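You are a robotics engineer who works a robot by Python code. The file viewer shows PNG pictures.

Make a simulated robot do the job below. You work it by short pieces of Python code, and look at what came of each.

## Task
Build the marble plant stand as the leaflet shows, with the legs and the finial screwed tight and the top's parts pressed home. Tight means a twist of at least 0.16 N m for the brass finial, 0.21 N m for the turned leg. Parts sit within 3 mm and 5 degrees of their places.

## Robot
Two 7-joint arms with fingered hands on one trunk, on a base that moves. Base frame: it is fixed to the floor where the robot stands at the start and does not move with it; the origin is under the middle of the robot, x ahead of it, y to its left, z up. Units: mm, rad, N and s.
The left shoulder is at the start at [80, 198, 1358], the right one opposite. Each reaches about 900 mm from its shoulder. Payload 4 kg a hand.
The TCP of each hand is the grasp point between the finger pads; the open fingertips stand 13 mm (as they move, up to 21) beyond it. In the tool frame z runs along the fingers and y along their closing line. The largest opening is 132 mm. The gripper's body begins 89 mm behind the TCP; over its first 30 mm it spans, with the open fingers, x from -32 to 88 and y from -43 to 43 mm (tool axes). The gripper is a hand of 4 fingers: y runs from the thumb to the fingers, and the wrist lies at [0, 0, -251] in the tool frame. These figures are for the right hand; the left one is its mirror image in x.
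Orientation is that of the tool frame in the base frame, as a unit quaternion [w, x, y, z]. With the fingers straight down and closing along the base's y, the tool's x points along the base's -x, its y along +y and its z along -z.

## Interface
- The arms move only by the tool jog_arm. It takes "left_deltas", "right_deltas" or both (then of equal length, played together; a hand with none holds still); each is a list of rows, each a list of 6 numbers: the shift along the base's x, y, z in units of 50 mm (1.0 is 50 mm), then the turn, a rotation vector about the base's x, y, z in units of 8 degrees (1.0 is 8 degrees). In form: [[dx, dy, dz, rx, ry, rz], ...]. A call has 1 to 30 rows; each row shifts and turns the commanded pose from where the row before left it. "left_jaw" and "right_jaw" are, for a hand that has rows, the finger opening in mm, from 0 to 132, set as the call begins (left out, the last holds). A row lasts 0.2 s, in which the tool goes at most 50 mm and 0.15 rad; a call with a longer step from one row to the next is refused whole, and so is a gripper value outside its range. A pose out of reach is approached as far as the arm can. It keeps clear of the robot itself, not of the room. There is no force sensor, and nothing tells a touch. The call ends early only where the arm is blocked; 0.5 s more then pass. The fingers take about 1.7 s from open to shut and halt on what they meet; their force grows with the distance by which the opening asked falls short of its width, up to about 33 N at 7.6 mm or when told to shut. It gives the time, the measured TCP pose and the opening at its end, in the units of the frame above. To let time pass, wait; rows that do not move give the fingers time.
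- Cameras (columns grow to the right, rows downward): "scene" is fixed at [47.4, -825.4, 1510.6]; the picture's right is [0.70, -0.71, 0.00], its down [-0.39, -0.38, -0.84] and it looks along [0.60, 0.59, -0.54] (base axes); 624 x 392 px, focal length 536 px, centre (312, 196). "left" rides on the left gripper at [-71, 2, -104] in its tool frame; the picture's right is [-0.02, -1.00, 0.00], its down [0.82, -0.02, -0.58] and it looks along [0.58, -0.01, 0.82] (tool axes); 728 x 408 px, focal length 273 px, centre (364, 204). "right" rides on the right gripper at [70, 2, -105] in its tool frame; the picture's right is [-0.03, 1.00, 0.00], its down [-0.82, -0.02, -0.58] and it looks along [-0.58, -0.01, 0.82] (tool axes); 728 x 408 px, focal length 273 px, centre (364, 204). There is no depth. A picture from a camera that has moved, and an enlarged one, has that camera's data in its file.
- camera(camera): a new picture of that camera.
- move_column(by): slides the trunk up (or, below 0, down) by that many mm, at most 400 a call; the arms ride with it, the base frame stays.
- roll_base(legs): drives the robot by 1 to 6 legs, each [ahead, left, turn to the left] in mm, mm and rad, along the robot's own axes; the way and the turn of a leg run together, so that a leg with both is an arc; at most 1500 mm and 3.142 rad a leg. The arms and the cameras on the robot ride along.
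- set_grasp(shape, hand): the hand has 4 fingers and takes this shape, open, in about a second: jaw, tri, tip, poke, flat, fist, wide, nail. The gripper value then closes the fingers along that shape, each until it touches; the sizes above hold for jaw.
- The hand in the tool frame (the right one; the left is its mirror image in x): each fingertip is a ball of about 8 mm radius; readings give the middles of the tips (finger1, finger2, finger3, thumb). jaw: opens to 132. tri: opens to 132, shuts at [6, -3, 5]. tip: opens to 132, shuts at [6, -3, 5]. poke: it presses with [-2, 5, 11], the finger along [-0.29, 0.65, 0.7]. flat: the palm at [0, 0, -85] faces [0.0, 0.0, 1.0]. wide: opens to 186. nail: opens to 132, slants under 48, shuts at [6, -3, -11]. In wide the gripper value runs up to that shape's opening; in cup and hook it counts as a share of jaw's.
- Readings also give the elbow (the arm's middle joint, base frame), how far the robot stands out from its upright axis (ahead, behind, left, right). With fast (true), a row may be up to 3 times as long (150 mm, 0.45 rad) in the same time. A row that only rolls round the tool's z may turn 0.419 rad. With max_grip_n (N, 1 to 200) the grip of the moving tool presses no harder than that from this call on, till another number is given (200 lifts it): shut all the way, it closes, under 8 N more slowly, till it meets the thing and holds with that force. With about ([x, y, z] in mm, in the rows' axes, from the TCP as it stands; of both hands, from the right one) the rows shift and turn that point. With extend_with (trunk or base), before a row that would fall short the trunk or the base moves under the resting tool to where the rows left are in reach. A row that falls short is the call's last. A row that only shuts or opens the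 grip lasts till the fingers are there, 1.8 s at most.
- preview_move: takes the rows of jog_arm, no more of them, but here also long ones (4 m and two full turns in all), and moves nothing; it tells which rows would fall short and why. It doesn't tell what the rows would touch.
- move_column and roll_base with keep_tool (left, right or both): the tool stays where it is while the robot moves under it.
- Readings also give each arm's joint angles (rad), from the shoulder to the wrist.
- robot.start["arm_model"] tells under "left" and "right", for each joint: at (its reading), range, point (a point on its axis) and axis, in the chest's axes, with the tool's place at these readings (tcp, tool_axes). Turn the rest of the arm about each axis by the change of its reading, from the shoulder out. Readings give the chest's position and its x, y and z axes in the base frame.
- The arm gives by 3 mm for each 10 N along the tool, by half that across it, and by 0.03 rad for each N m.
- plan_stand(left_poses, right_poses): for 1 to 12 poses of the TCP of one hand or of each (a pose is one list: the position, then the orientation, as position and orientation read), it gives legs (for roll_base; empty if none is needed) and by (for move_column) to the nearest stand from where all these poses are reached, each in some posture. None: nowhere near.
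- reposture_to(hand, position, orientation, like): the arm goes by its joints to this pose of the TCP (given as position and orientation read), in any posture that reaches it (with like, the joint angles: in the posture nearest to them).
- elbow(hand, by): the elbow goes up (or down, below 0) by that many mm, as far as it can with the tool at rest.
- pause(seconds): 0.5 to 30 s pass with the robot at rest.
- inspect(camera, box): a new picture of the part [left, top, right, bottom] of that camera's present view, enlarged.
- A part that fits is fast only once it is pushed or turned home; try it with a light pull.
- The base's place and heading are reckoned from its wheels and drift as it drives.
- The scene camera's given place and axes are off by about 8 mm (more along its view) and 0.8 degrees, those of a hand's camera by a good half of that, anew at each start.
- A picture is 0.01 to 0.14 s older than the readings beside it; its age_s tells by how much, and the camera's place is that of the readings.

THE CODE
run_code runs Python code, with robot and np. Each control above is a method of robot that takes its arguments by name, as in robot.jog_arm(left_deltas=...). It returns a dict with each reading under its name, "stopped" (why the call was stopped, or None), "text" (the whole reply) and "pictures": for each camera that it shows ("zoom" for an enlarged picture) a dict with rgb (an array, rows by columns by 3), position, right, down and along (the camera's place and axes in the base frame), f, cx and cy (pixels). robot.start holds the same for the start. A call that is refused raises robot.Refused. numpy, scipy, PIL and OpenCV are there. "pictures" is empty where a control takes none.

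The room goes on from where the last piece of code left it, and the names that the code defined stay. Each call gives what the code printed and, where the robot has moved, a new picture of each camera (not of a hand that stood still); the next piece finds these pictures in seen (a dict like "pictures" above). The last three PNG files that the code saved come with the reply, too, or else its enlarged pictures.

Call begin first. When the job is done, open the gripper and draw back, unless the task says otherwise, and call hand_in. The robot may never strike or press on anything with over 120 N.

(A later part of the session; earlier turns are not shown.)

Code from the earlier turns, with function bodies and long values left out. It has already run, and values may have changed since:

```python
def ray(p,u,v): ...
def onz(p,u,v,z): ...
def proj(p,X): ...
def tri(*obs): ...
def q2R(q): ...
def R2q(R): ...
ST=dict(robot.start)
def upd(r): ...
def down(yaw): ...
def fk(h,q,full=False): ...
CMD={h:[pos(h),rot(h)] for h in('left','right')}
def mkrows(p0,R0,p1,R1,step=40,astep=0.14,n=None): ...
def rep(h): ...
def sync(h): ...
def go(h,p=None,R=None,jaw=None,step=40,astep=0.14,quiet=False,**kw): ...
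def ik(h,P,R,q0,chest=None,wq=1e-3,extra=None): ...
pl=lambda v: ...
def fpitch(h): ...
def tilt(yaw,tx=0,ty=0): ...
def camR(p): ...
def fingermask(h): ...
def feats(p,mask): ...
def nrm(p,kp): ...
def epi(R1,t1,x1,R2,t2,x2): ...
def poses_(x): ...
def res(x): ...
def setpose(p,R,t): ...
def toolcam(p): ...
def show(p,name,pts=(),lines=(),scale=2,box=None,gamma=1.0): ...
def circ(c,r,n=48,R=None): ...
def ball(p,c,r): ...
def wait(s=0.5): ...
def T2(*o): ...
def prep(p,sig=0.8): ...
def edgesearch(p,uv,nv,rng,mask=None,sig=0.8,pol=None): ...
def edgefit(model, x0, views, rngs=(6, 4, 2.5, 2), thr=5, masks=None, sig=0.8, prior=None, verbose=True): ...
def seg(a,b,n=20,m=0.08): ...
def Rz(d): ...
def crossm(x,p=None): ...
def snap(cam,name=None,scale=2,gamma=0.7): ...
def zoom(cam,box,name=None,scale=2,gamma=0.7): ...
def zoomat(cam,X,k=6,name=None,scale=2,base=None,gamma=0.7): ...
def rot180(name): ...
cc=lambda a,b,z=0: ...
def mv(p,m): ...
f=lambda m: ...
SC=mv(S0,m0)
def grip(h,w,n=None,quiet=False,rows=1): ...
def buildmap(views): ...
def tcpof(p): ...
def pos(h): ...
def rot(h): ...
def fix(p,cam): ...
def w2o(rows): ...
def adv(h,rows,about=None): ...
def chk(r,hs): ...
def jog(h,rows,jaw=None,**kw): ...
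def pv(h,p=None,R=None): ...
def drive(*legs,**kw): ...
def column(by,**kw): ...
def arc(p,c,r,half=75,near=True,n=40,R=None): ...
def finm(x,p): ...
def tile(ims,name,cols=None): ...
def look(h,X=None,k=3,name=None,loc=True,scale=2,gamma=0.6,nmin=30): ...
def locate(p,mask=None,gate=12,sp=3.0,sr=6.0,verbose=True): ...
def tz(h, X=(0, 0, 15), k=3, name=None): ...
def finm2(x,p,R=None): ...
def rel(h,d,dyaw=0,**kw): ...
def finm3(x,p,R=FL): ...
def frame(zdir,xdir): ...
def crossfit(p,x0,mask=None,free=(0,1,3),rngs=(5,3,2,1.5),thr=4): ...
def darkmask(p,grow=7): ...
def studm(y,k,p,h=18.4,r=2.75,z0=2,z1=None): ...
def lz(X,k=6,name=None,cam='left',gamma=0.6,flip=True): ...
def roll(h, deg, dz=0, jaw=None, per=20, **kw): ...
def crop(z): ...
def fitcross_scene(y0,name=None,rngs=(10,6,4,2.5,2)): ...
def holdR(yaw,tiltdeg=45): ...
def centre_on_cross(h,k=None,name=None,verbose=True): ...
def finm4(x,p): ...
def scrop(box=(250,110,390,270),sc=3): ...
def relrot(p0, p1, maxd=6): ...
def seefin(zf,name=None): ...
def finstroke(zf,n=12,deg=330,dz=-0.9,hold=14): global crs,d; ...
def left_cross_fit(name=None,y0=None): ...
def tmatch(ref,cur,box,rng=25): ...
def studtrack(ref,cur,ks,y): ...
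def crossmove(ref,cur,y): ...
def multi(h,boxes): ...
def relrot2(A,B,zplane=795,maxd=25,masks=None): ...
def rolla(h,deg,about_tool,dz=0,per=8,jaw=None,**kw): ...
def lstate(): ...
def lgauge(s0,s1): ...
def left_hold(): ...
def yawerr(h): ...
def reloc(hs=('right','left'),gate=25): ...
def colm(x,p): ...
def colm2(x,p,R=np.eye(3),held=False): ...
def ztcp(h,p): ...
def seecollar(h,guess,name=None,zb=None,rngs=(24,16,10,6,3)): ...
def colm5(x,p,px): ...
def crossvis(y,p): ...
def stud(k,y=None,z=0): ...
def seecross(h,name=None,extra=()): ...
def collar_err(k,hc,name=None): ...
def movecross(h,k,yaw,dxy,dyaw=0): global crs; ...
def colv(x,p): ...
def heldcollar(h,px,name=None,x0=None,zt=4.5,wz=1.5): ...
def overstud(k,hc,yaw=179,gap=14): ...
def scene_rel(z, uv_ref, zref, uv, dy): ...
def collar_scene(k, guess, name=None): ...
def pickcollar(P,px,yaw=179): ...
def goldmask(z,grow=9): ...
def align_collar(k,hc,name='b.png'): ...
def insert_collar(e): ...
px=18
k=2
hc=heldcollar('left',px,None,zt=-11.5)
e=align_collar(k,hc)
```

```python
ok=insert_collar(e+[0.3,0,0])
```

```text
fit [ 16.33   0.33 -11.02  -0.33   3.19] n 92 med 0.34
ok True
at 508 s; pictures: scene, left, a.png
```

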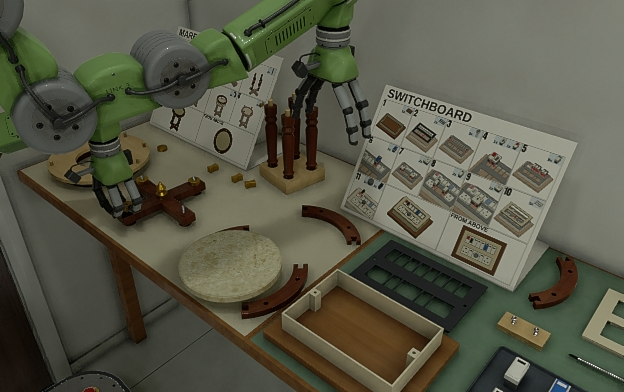

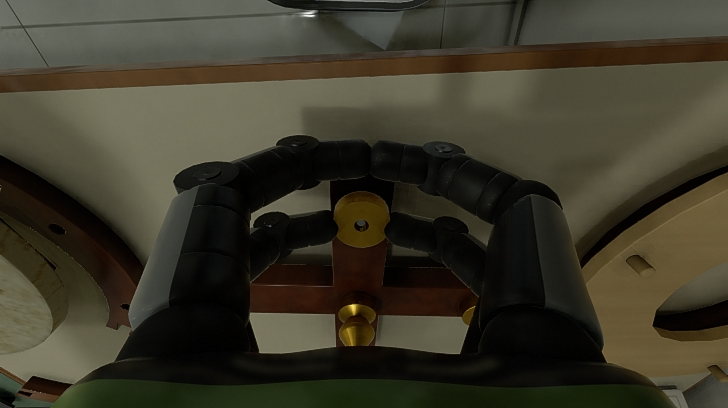

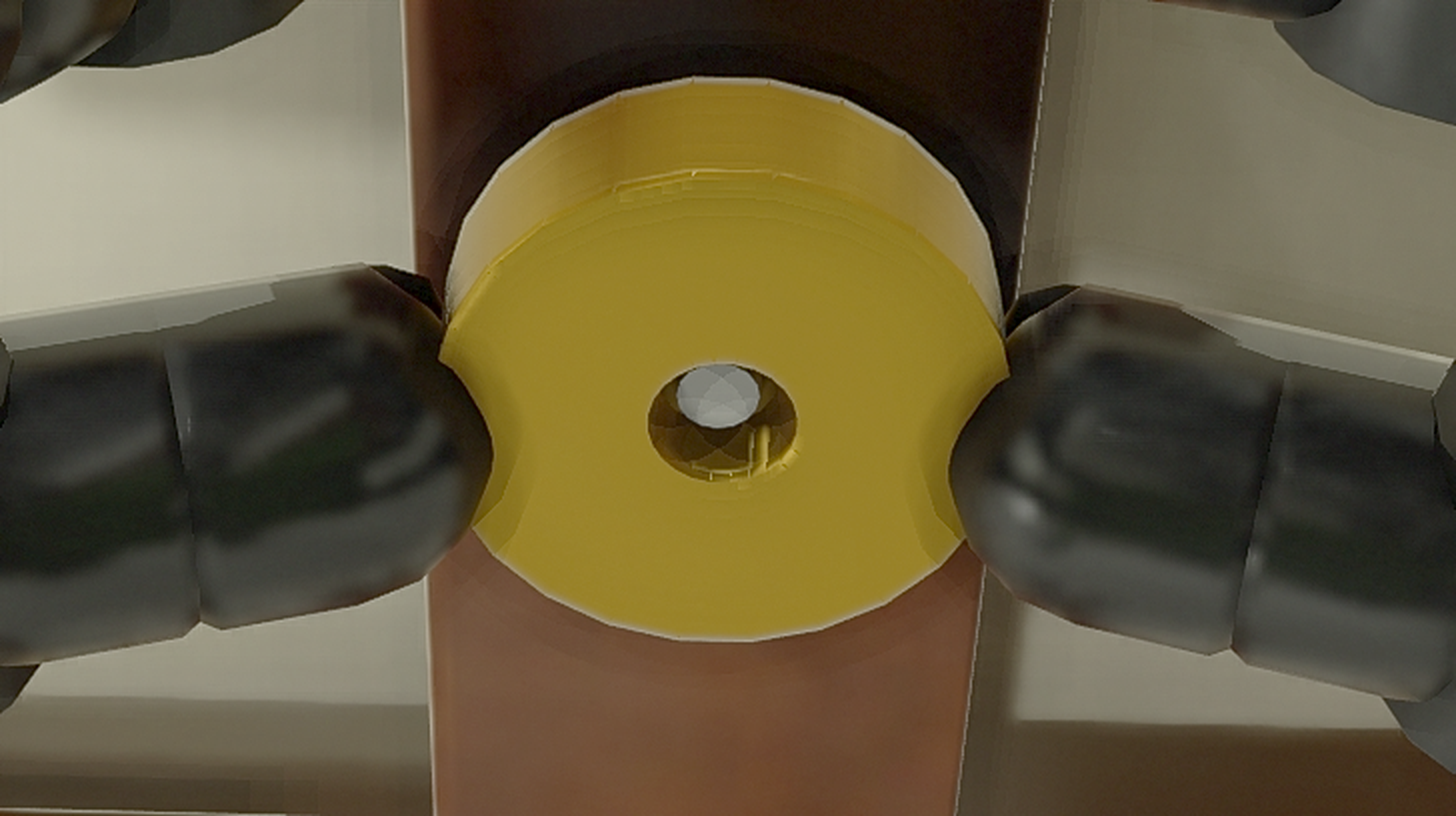

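```python
rel('left',[0,0,-9],step=2.5); grip('left',42); rel('left',[0,0,85],step=12)
lz(stud(2,z=10),4,'c.png')
go('left',[700,385,890],down(179),quiet=True)
px=-18; hc=pickcollar([700,385],px); print(hc); rep('left')
```

```text
left pos [449.84 148.03 812.  ] err [-0.16  3.09  3.42] rerr [0.   0.23 0.08] w 7.4 q [-0.64 -0.33  0.25  1.9   2.31  2.29  1.36]
left w 40.2 [[-17.7, 29.2, -11.3], [18.4, 27.5, -10.7], [17.7, -29.7, -10.8], [-17.4, -28.8, -10.6]]
left pos [450.64 148.03 895.9 ] err [0.64 3.09 2.32] rerr [0.   0.23 0.08] w 40.3 q [-0.64 -0.47  0.61  1.9   1.92  2.78  0.97]
fit [709.39 396.51 780.18] n 124 med 0.32
[ 10.22   7.87 -19.28]
fit [708.47 396.56 778.48] n 126 med 0.29
[-0.37 -0.03 -4.5 ]
left pos [727.86 394.86 777.7 ] err [0.02 2.34 3.27] rerr [ 0.    0.   -0.04] w 40.8 q [0.17 0.47 0.13 0.9  2.57 1.81 0.82]
[[-18.3, 18.6, -10.4], [17.8, 6.2, -12.0], [18.5, -5.7, -12.3], [-18.5, -19.5, -11.4]]
fit [-19.4    0.02 -11.63   0.     0.15] n 93 med 0.26
[[-18.3, 18.6, -10.4], [17.8, 6.2, -12.0], [18.1, -6.1, -11.1], [-18.5, -19.5, -11.4]]
fit [-19.36  -0.24 -12.01  -3.29  -2.57] n 79 med 0.63
[-19.36  -0.24 -12.01  -3.29  -2.57]
left pos [728.86 396.57 783.7 ] err [1.01 4.04 2.27] rerr [ 0.    0.   -0.04] w 10.8 q [0.17 0.46 0.14 0.92 2.56 1.84 0.8 ]
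at 528 s; pictures: scene, left, c.png, a.png, b.png
```

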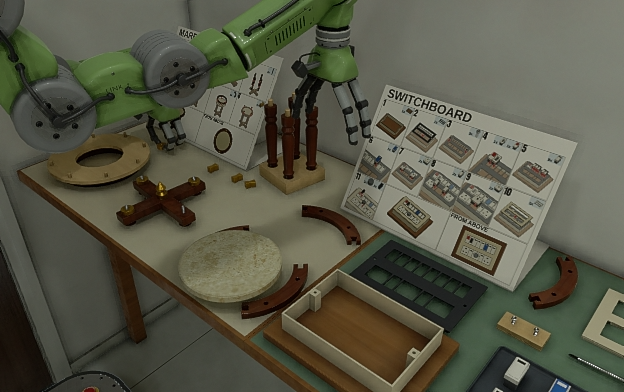

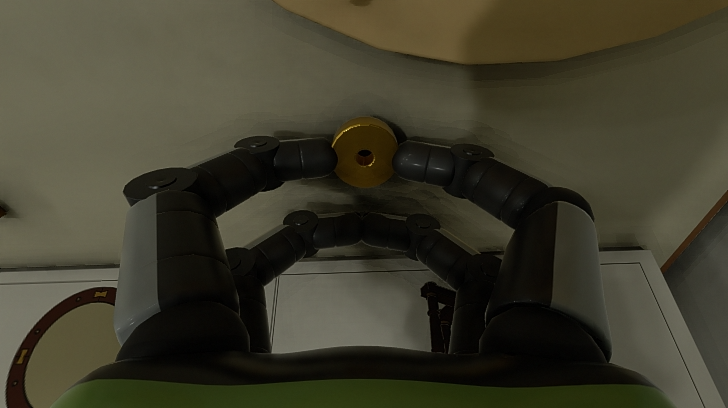

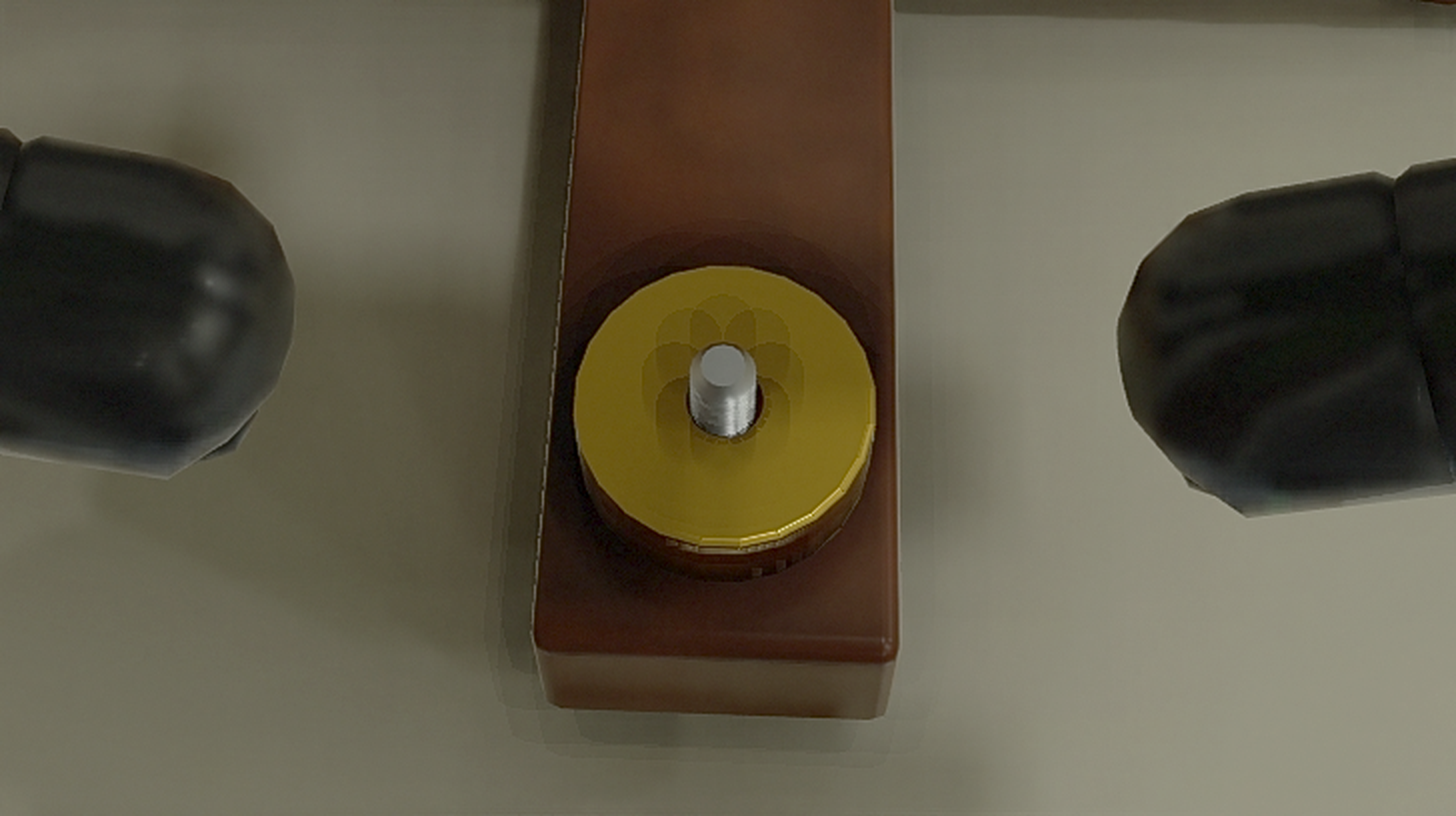

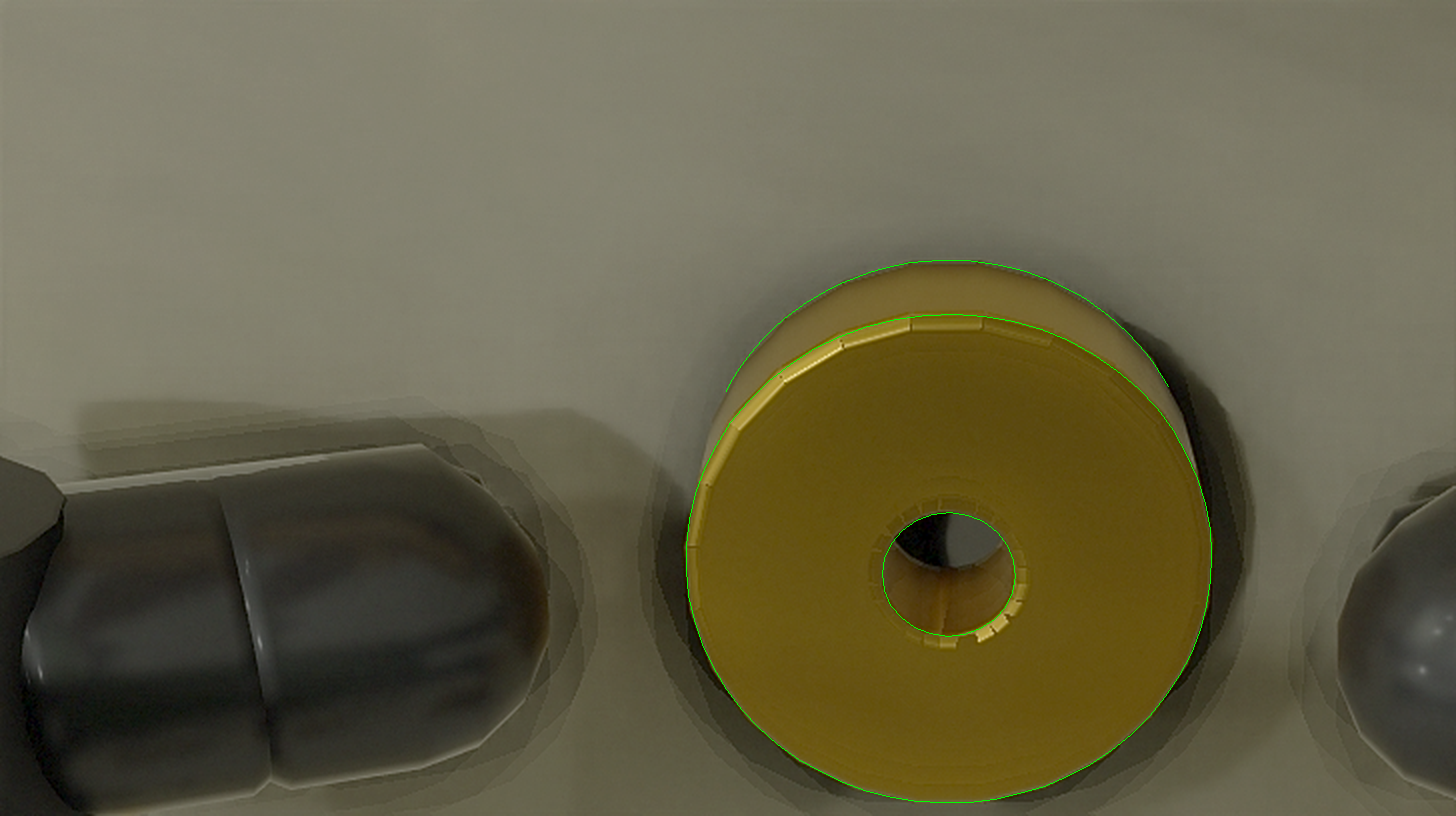

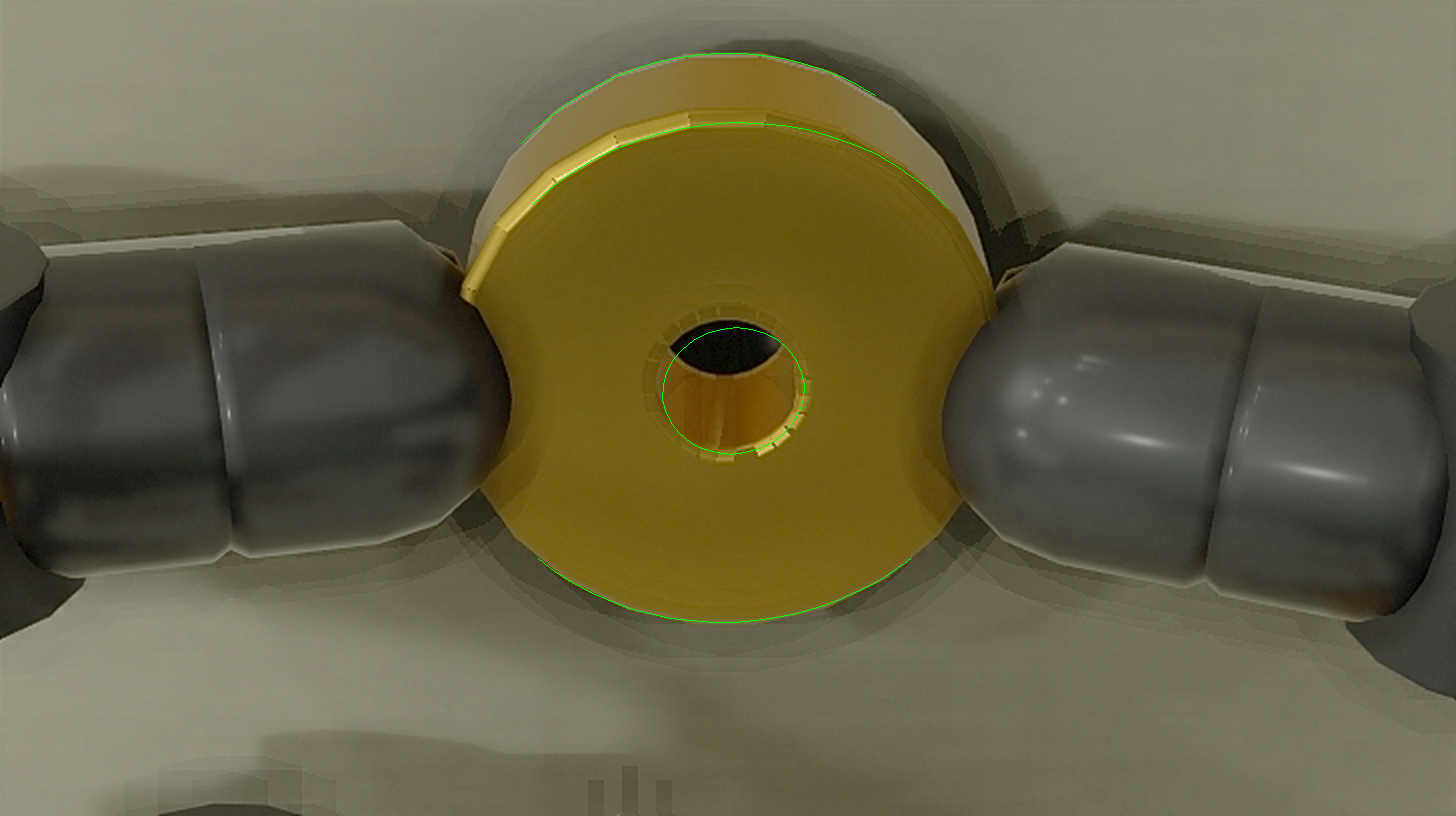

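```python
sync('left');CMD['left'][1]=down(179)
rel('left',[0,0,92],step=8,quiet=True)
k=3
t_=stud(3);go('left',[t_[0]+19,t_[1],876],down(179),step=12,quiet=True)
overstud(k,hc,gap=12)
hc=heldcollar('left',px,'b.png',x0=[-19.4,0,-11.6,0,0],zt=-11.5)
e=collar_err(k,hc,'a.png');print(e);rep('left')
```

```text
[[-18.3, 18.6, -10.4], [17.8, 6.2, -12.0], [18.1, -6.1, -11.1], [-18.5, -19.5, -11.4]]
[[-18.3, 18.6, -10.4], [17.8, 6.2, -12.0], [18.1, -6.1, -11.1], [-18.5, -19.5, -11.4]]
fit [-19.36  -0.25 -12.2   -3.23  -3.04] n 85 med 0.54
fit [554.29 145.49 811.1   -1.87] n 78 med 0.23
[  2.56   1.84 -12.05]
left pos [568.72  53.56 839.2 ] err [-2.01 -3.78  0.41] rerr [0.12 0.11 0.08] w 10.7 q [-0.65  0.09  0.32  1.4   2.3   2.3   1.36]
at 540 s; pictures: scene, left, b.png, a.png
```

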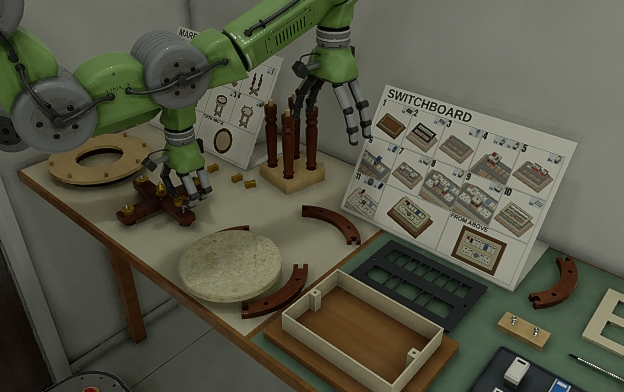

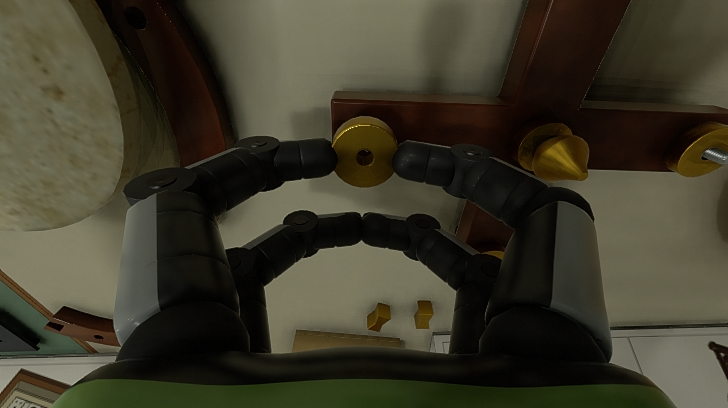

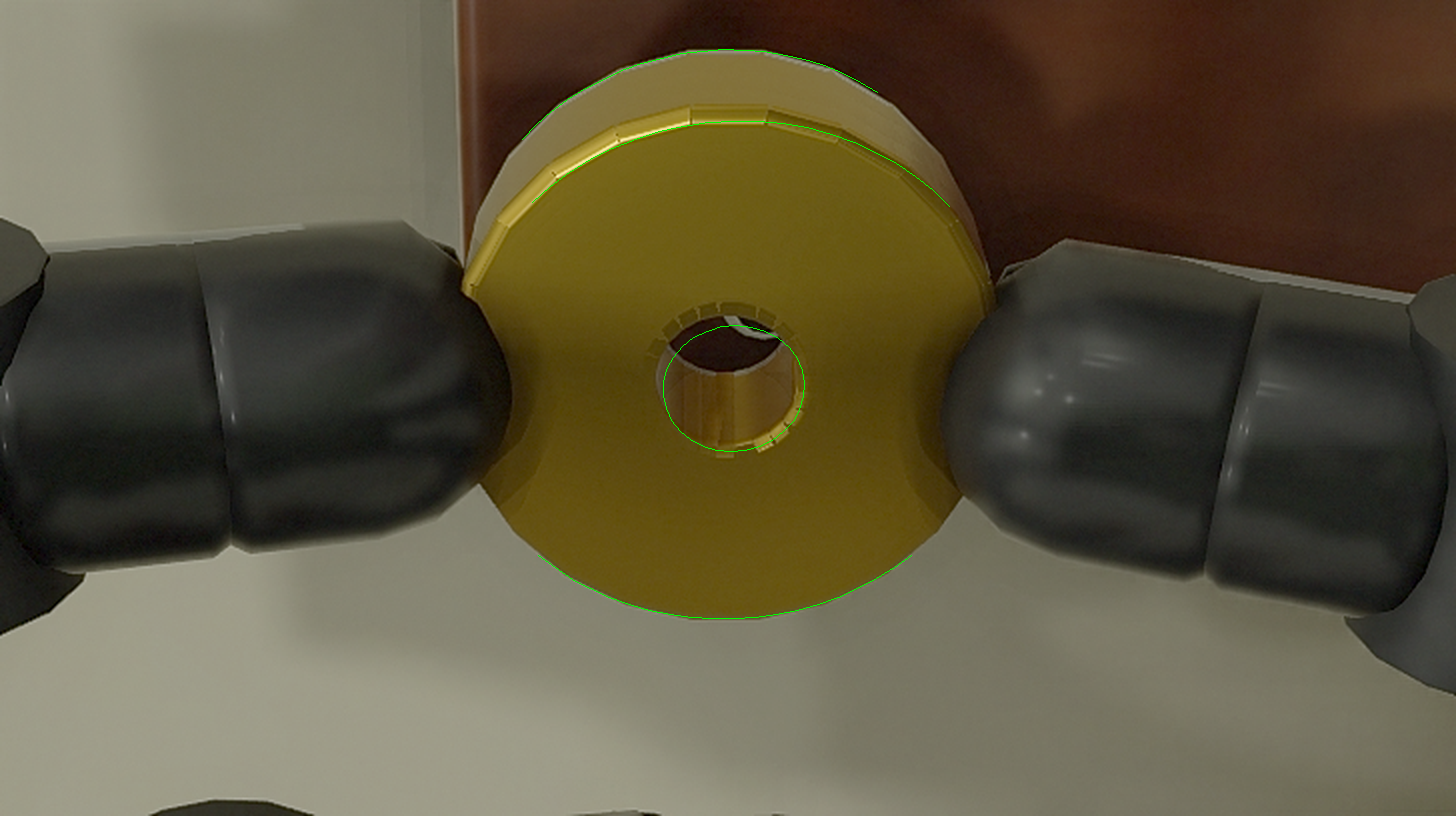

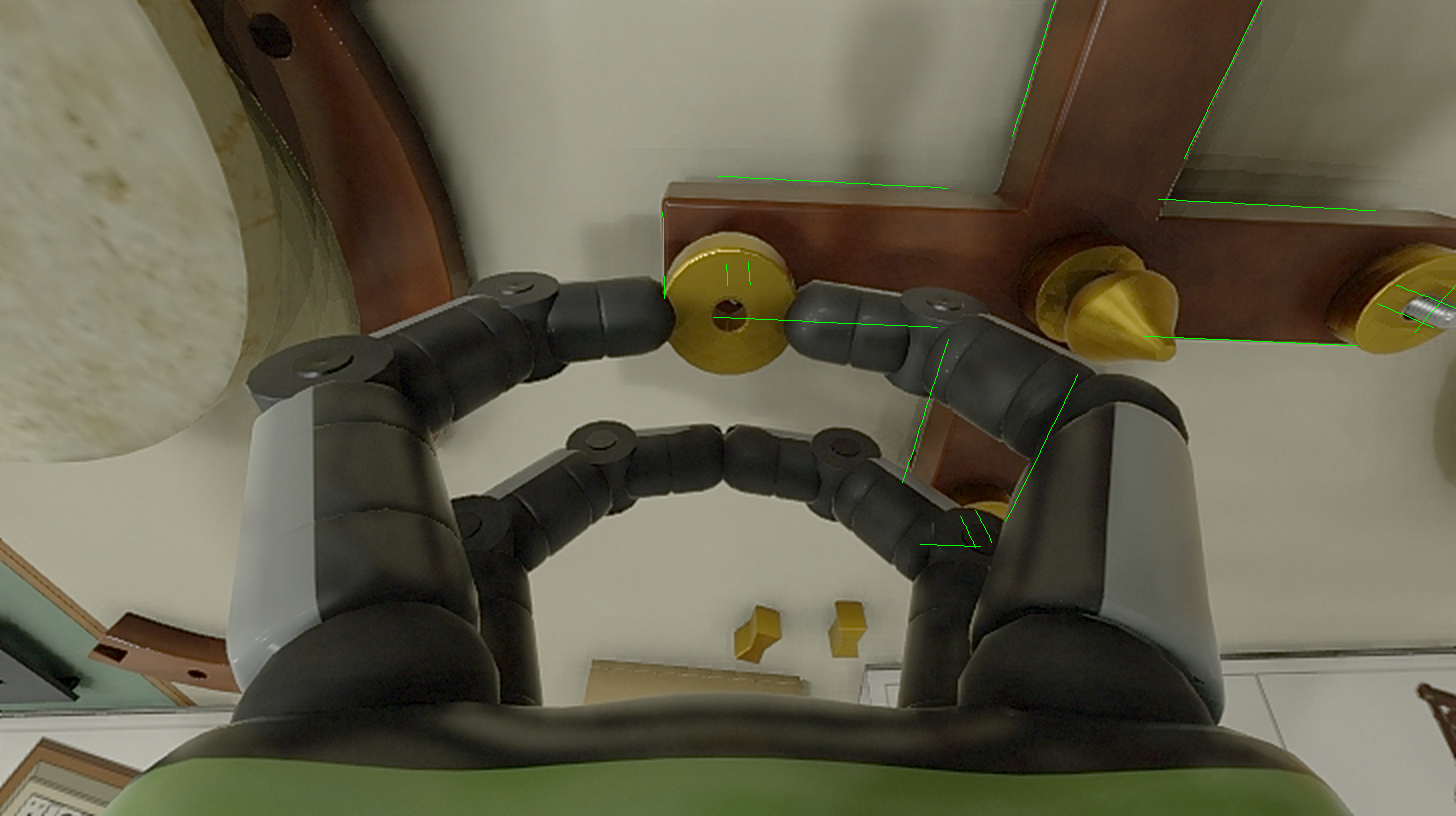

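```python
hc=np.array([-19.45,0.0,-11.7,0,0])
rel('left',[3.5,1.8,-7.5],step=4,quiet=True)
e=align_collar(k,hc)
z,t=tz('left',(px,0,-8),5,'c.png')
```

```text
fit [554.61 145.88 811.81  -1.04] n 76 med 0.24
fit [552.44 145.98  -0.7 ] n 94 med 0.2
fit [-0.35  0.63] n 94 med 0.37
hand [ 0.01  0.76 -4.01] with scene [ 0.36  0.76 -4.64] stud shift [-0.02]
at 540 s; pictures: scene, left, a.png, b.png, c.png
```

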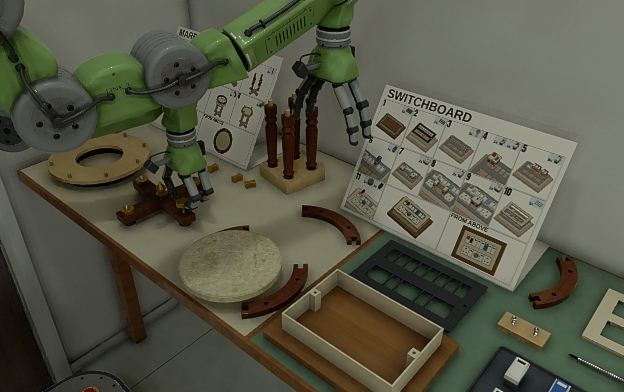

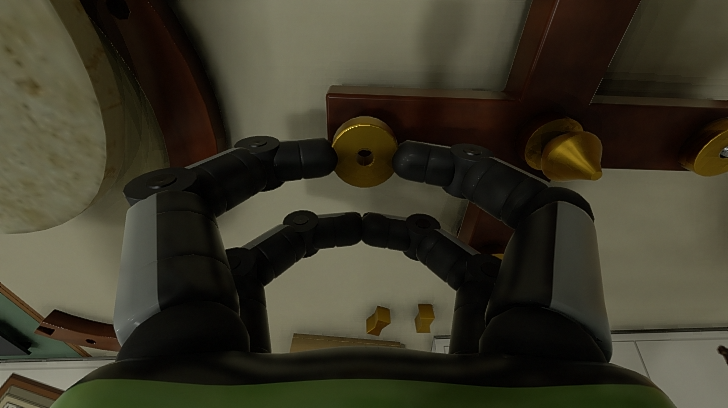

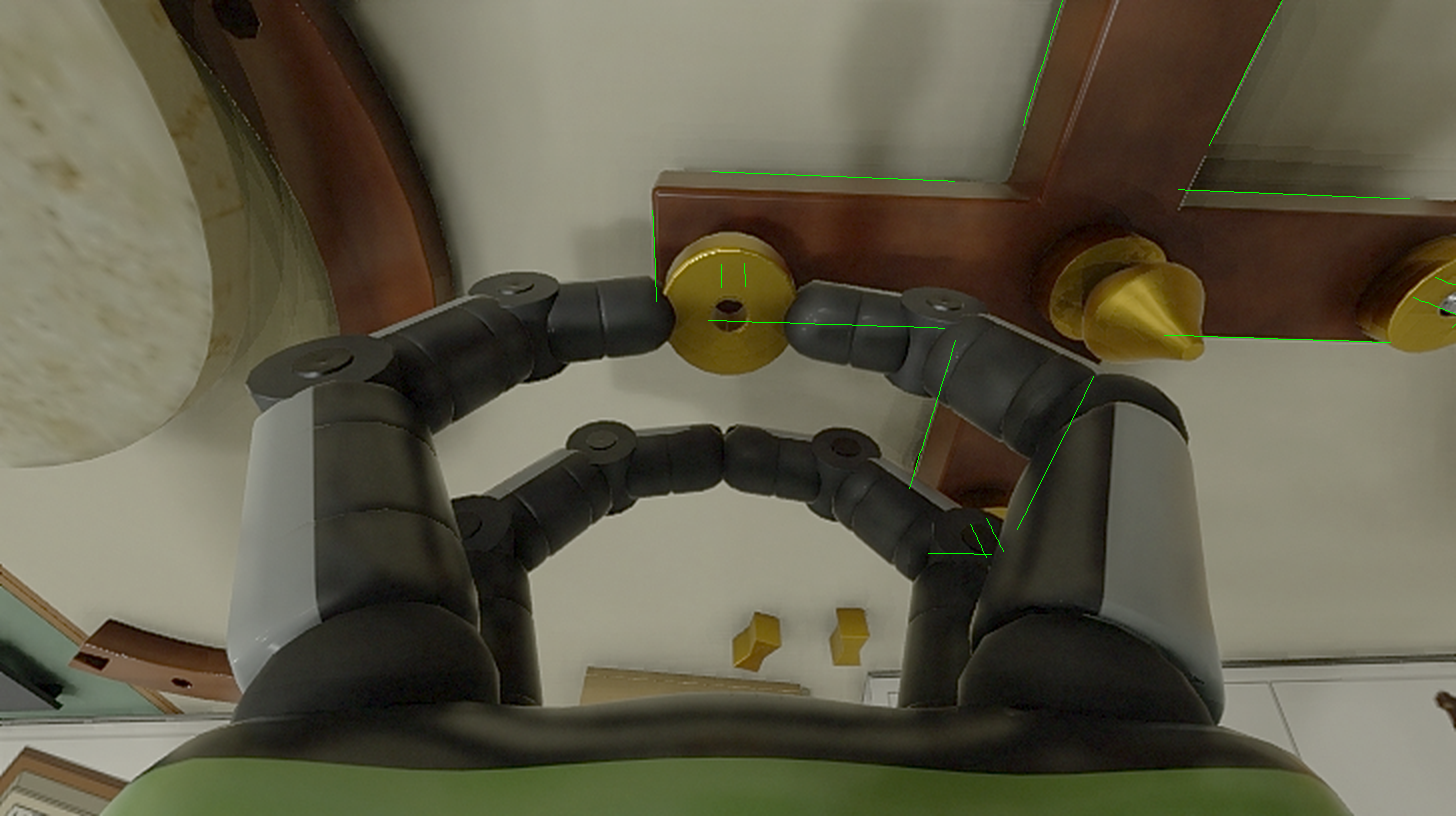

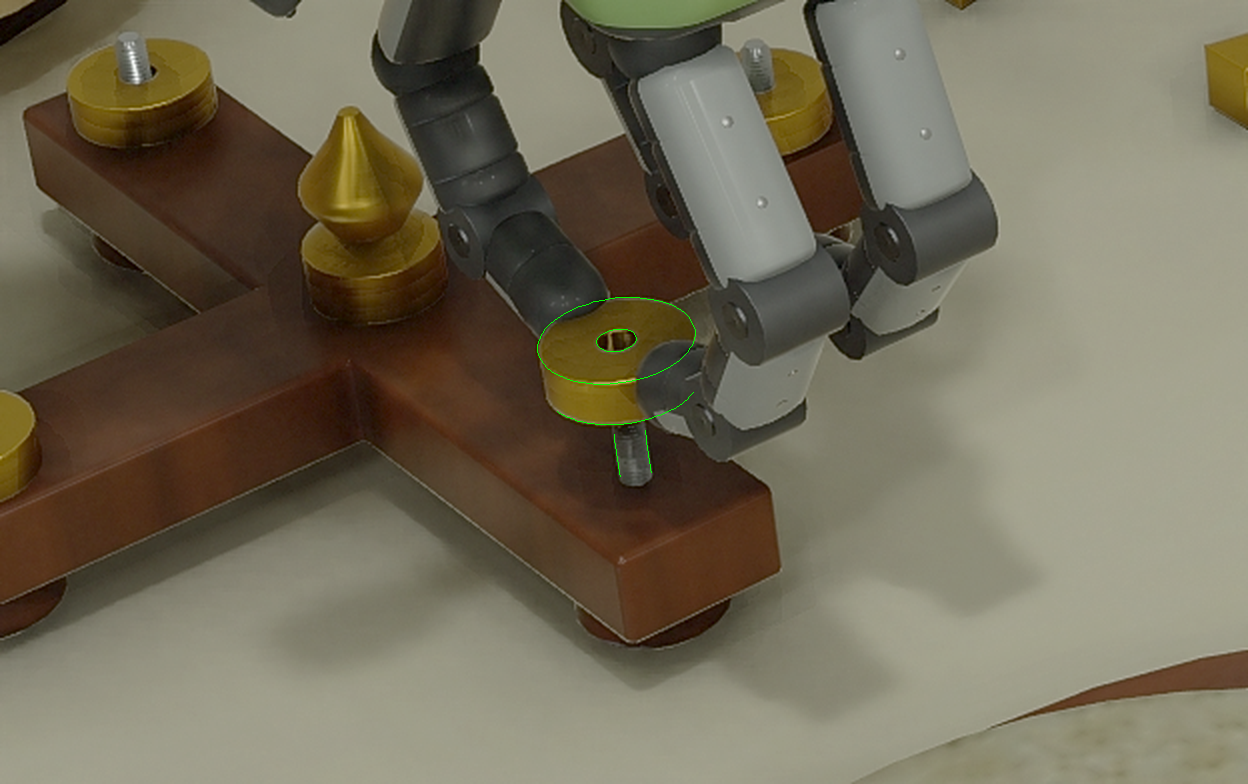

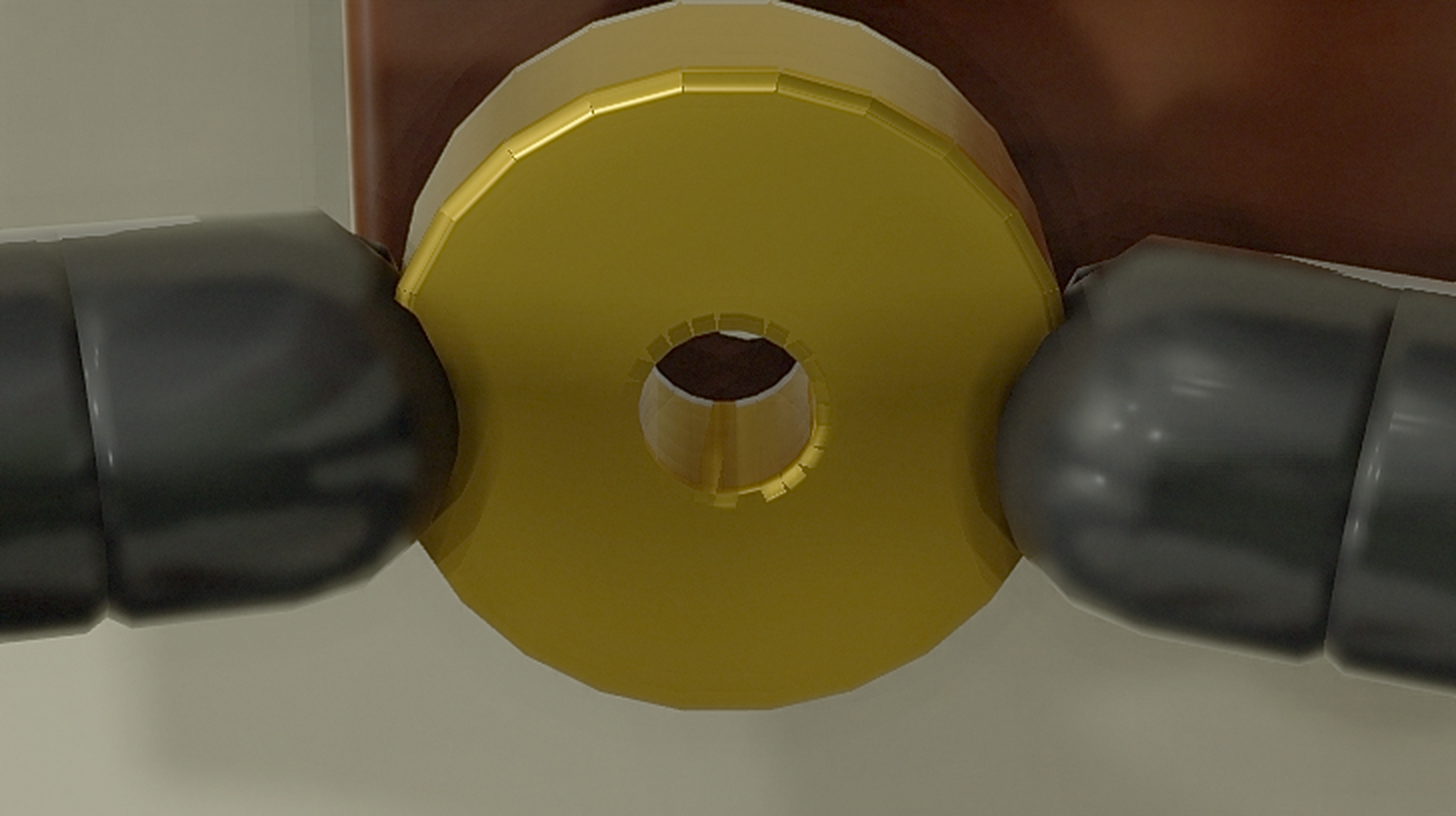

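```python
ok=insert_collar(e)
```

```text
fit [-19.34  -0.2  -12.16  -2.77  -3.1 ] n 84 med 0.53
ok True
at 543 s; pictures: scene, left, a.png
```

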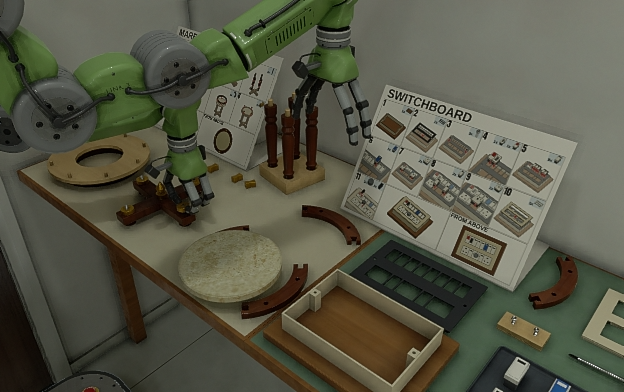

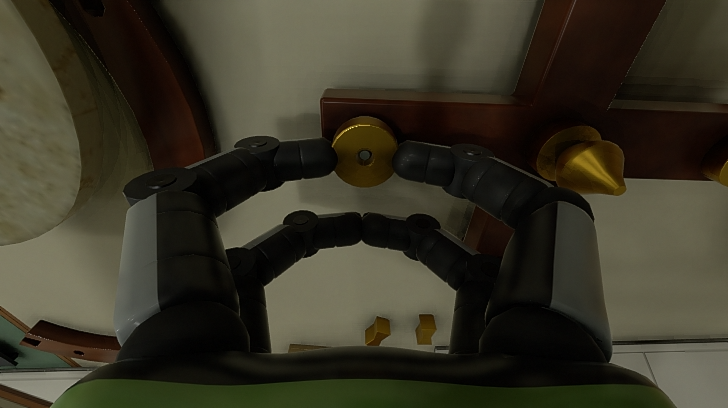

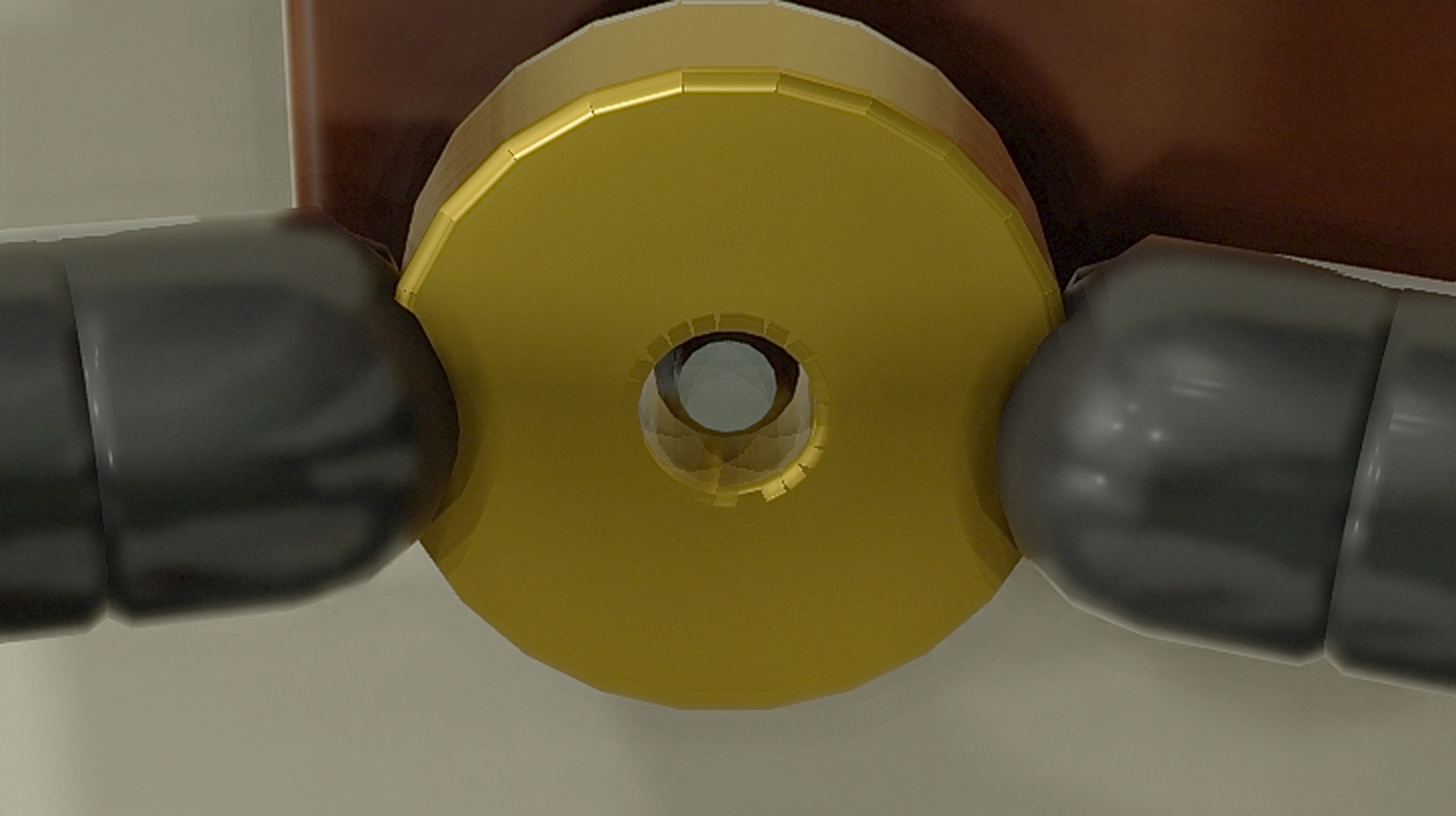

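```python
rel('left',[0,0,-10],step=2.5); grip('left',42); rel('left',[0,0,85],step=12)
go('left',[560,260,930],down(179),quiet=True)
zoomat('scene',np.array([552,146,815]),4,'a.png',base=SC)
zoomat('scene',np.array([860,40,880]),3,'b.png',base=SC)
print(ST.keys())
```

```text
left pos [573.22  57.46 809.7 ] err [-1.37 -2.43  1.05] rerr [0.12 0.11 0.08] w 9.8 q [-0.64  0.13  0.25  1.36  2.39  2.16  1.44]
left w 46.5 [[-17.9, 30.9, -9.9], [17.8, 28.6, -11.5], [18.3, -29.5, -10.7], [-17.8, -37.8, -10.1]]
left pos [572.32  58.16 894.2 ] err [-2.28 -1.73  0.55] rerr [ 0.11 -0.    0.08] w 42.2 q [-0.64  0.05  0.5   1.42  2.1   2.57  1.15]
dict_keys(['stopped', 'text', 'time_s', 'left_position', 'left_orientation', 'left_width', 'left_shape', 'left_fingertips', 'left_joint angles', 'left_elbow', 'right_position', 'right_orientation', 'right_width', 'right_shape', 'right_fingertips', 'right_joint angles', 'right_elbow', 'trunk travel left (down, up)', 'robot x, y, heading', 'stands out', 'chest position', 'chest axes', 'pictures', 'arm_model', 'left hand out of reach, approached as far as the arm can', "left joints allow a turn about the tool's z of", 'taken', "right joints allow a turn about the tool's z of", 'right hand out of reach, approached as far as the arm can'])
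at 550 s; pictures: scene, left, a.png, b.png
```

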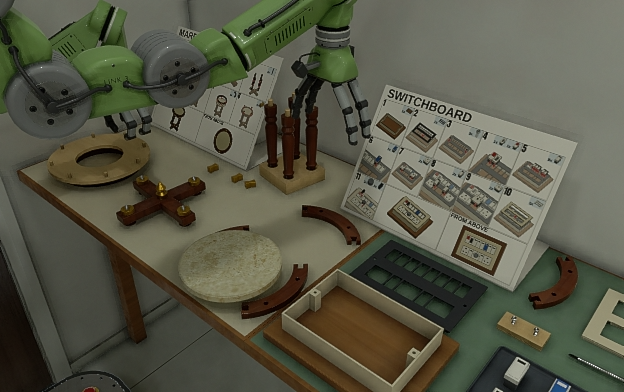

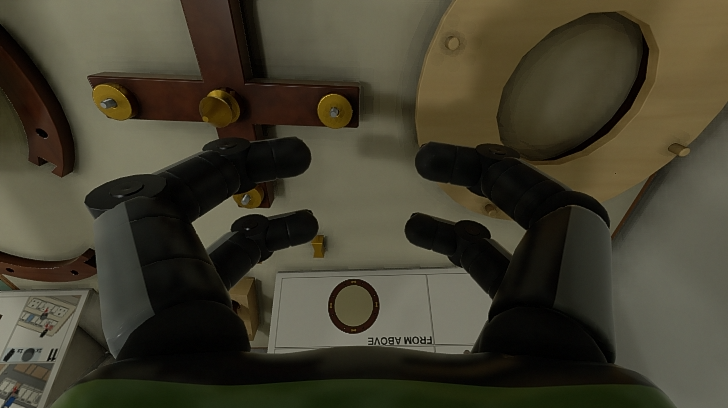

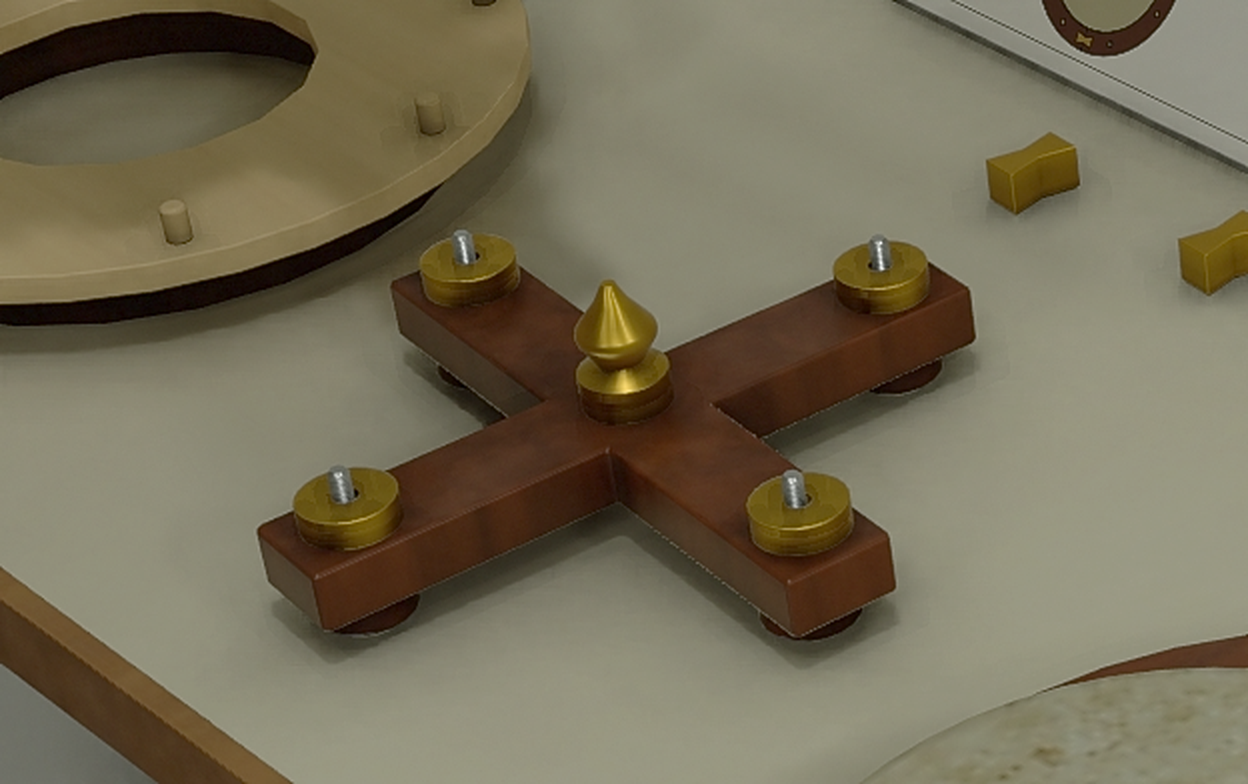

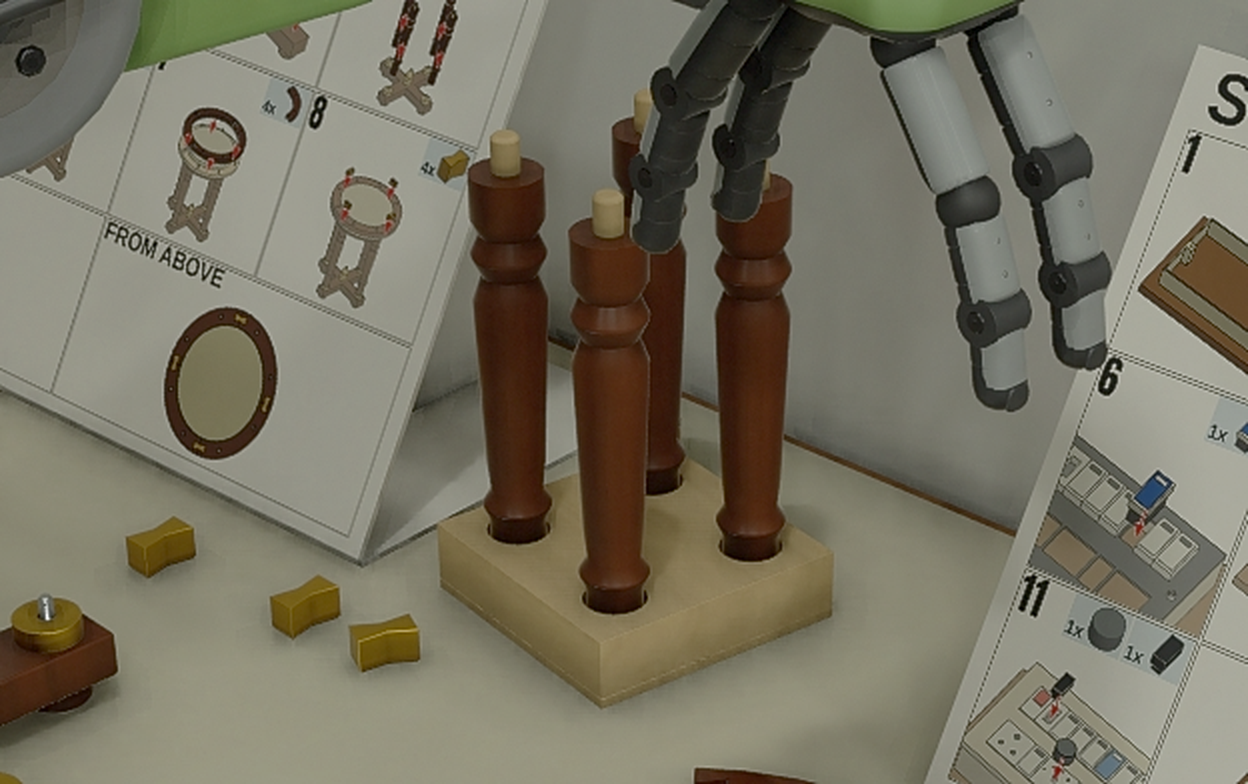

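```python
import time
print(ST['trunk travel left (down, up)'],ST['stands out'],ST['robot x, y, heading'],ST['chest position'])
upd(robot.set_grasp(shape='jaw',hand='left'))
sync('left');sync('right')
go('right',[660,-40,1000],down(0))
column(72)
print(fpitch('right'),ST['trunk travel left (down, up)'])
go('right',[690,40,1040],tilt(0,0,-25))
pr=look('right',None,name='a.png')
```

```text
[-766.0, 74.0] [644.0, 275.0, 275.0, 397.0] [151.6, 113.3, -0.001] [155.2, 112.7, 1375.8]
right pos [ 659.71  -40.47 1000.3 ] err [-0.29 -0.47  0.3 ] rerr [-0.46  0.11 -0.  ] w 131.7 q [-0.11 -0.14  1.16  1.    1.96  2.73  0.5 ]
None [154.3, 112.7, 1428.7]
25.956871023519533 [-840.0, 0.0]
right pos [ 688.95   40.49 1038.6 ] err [-1.05  0.49 -1.4 ] rerr [-0.15  0.04 -0.27] w 131.7 q [-0.34 -0.19  0.78  1.52  2.28  2.1   1.15]
at 556 s; pictures: scene, right, left, a.png
```

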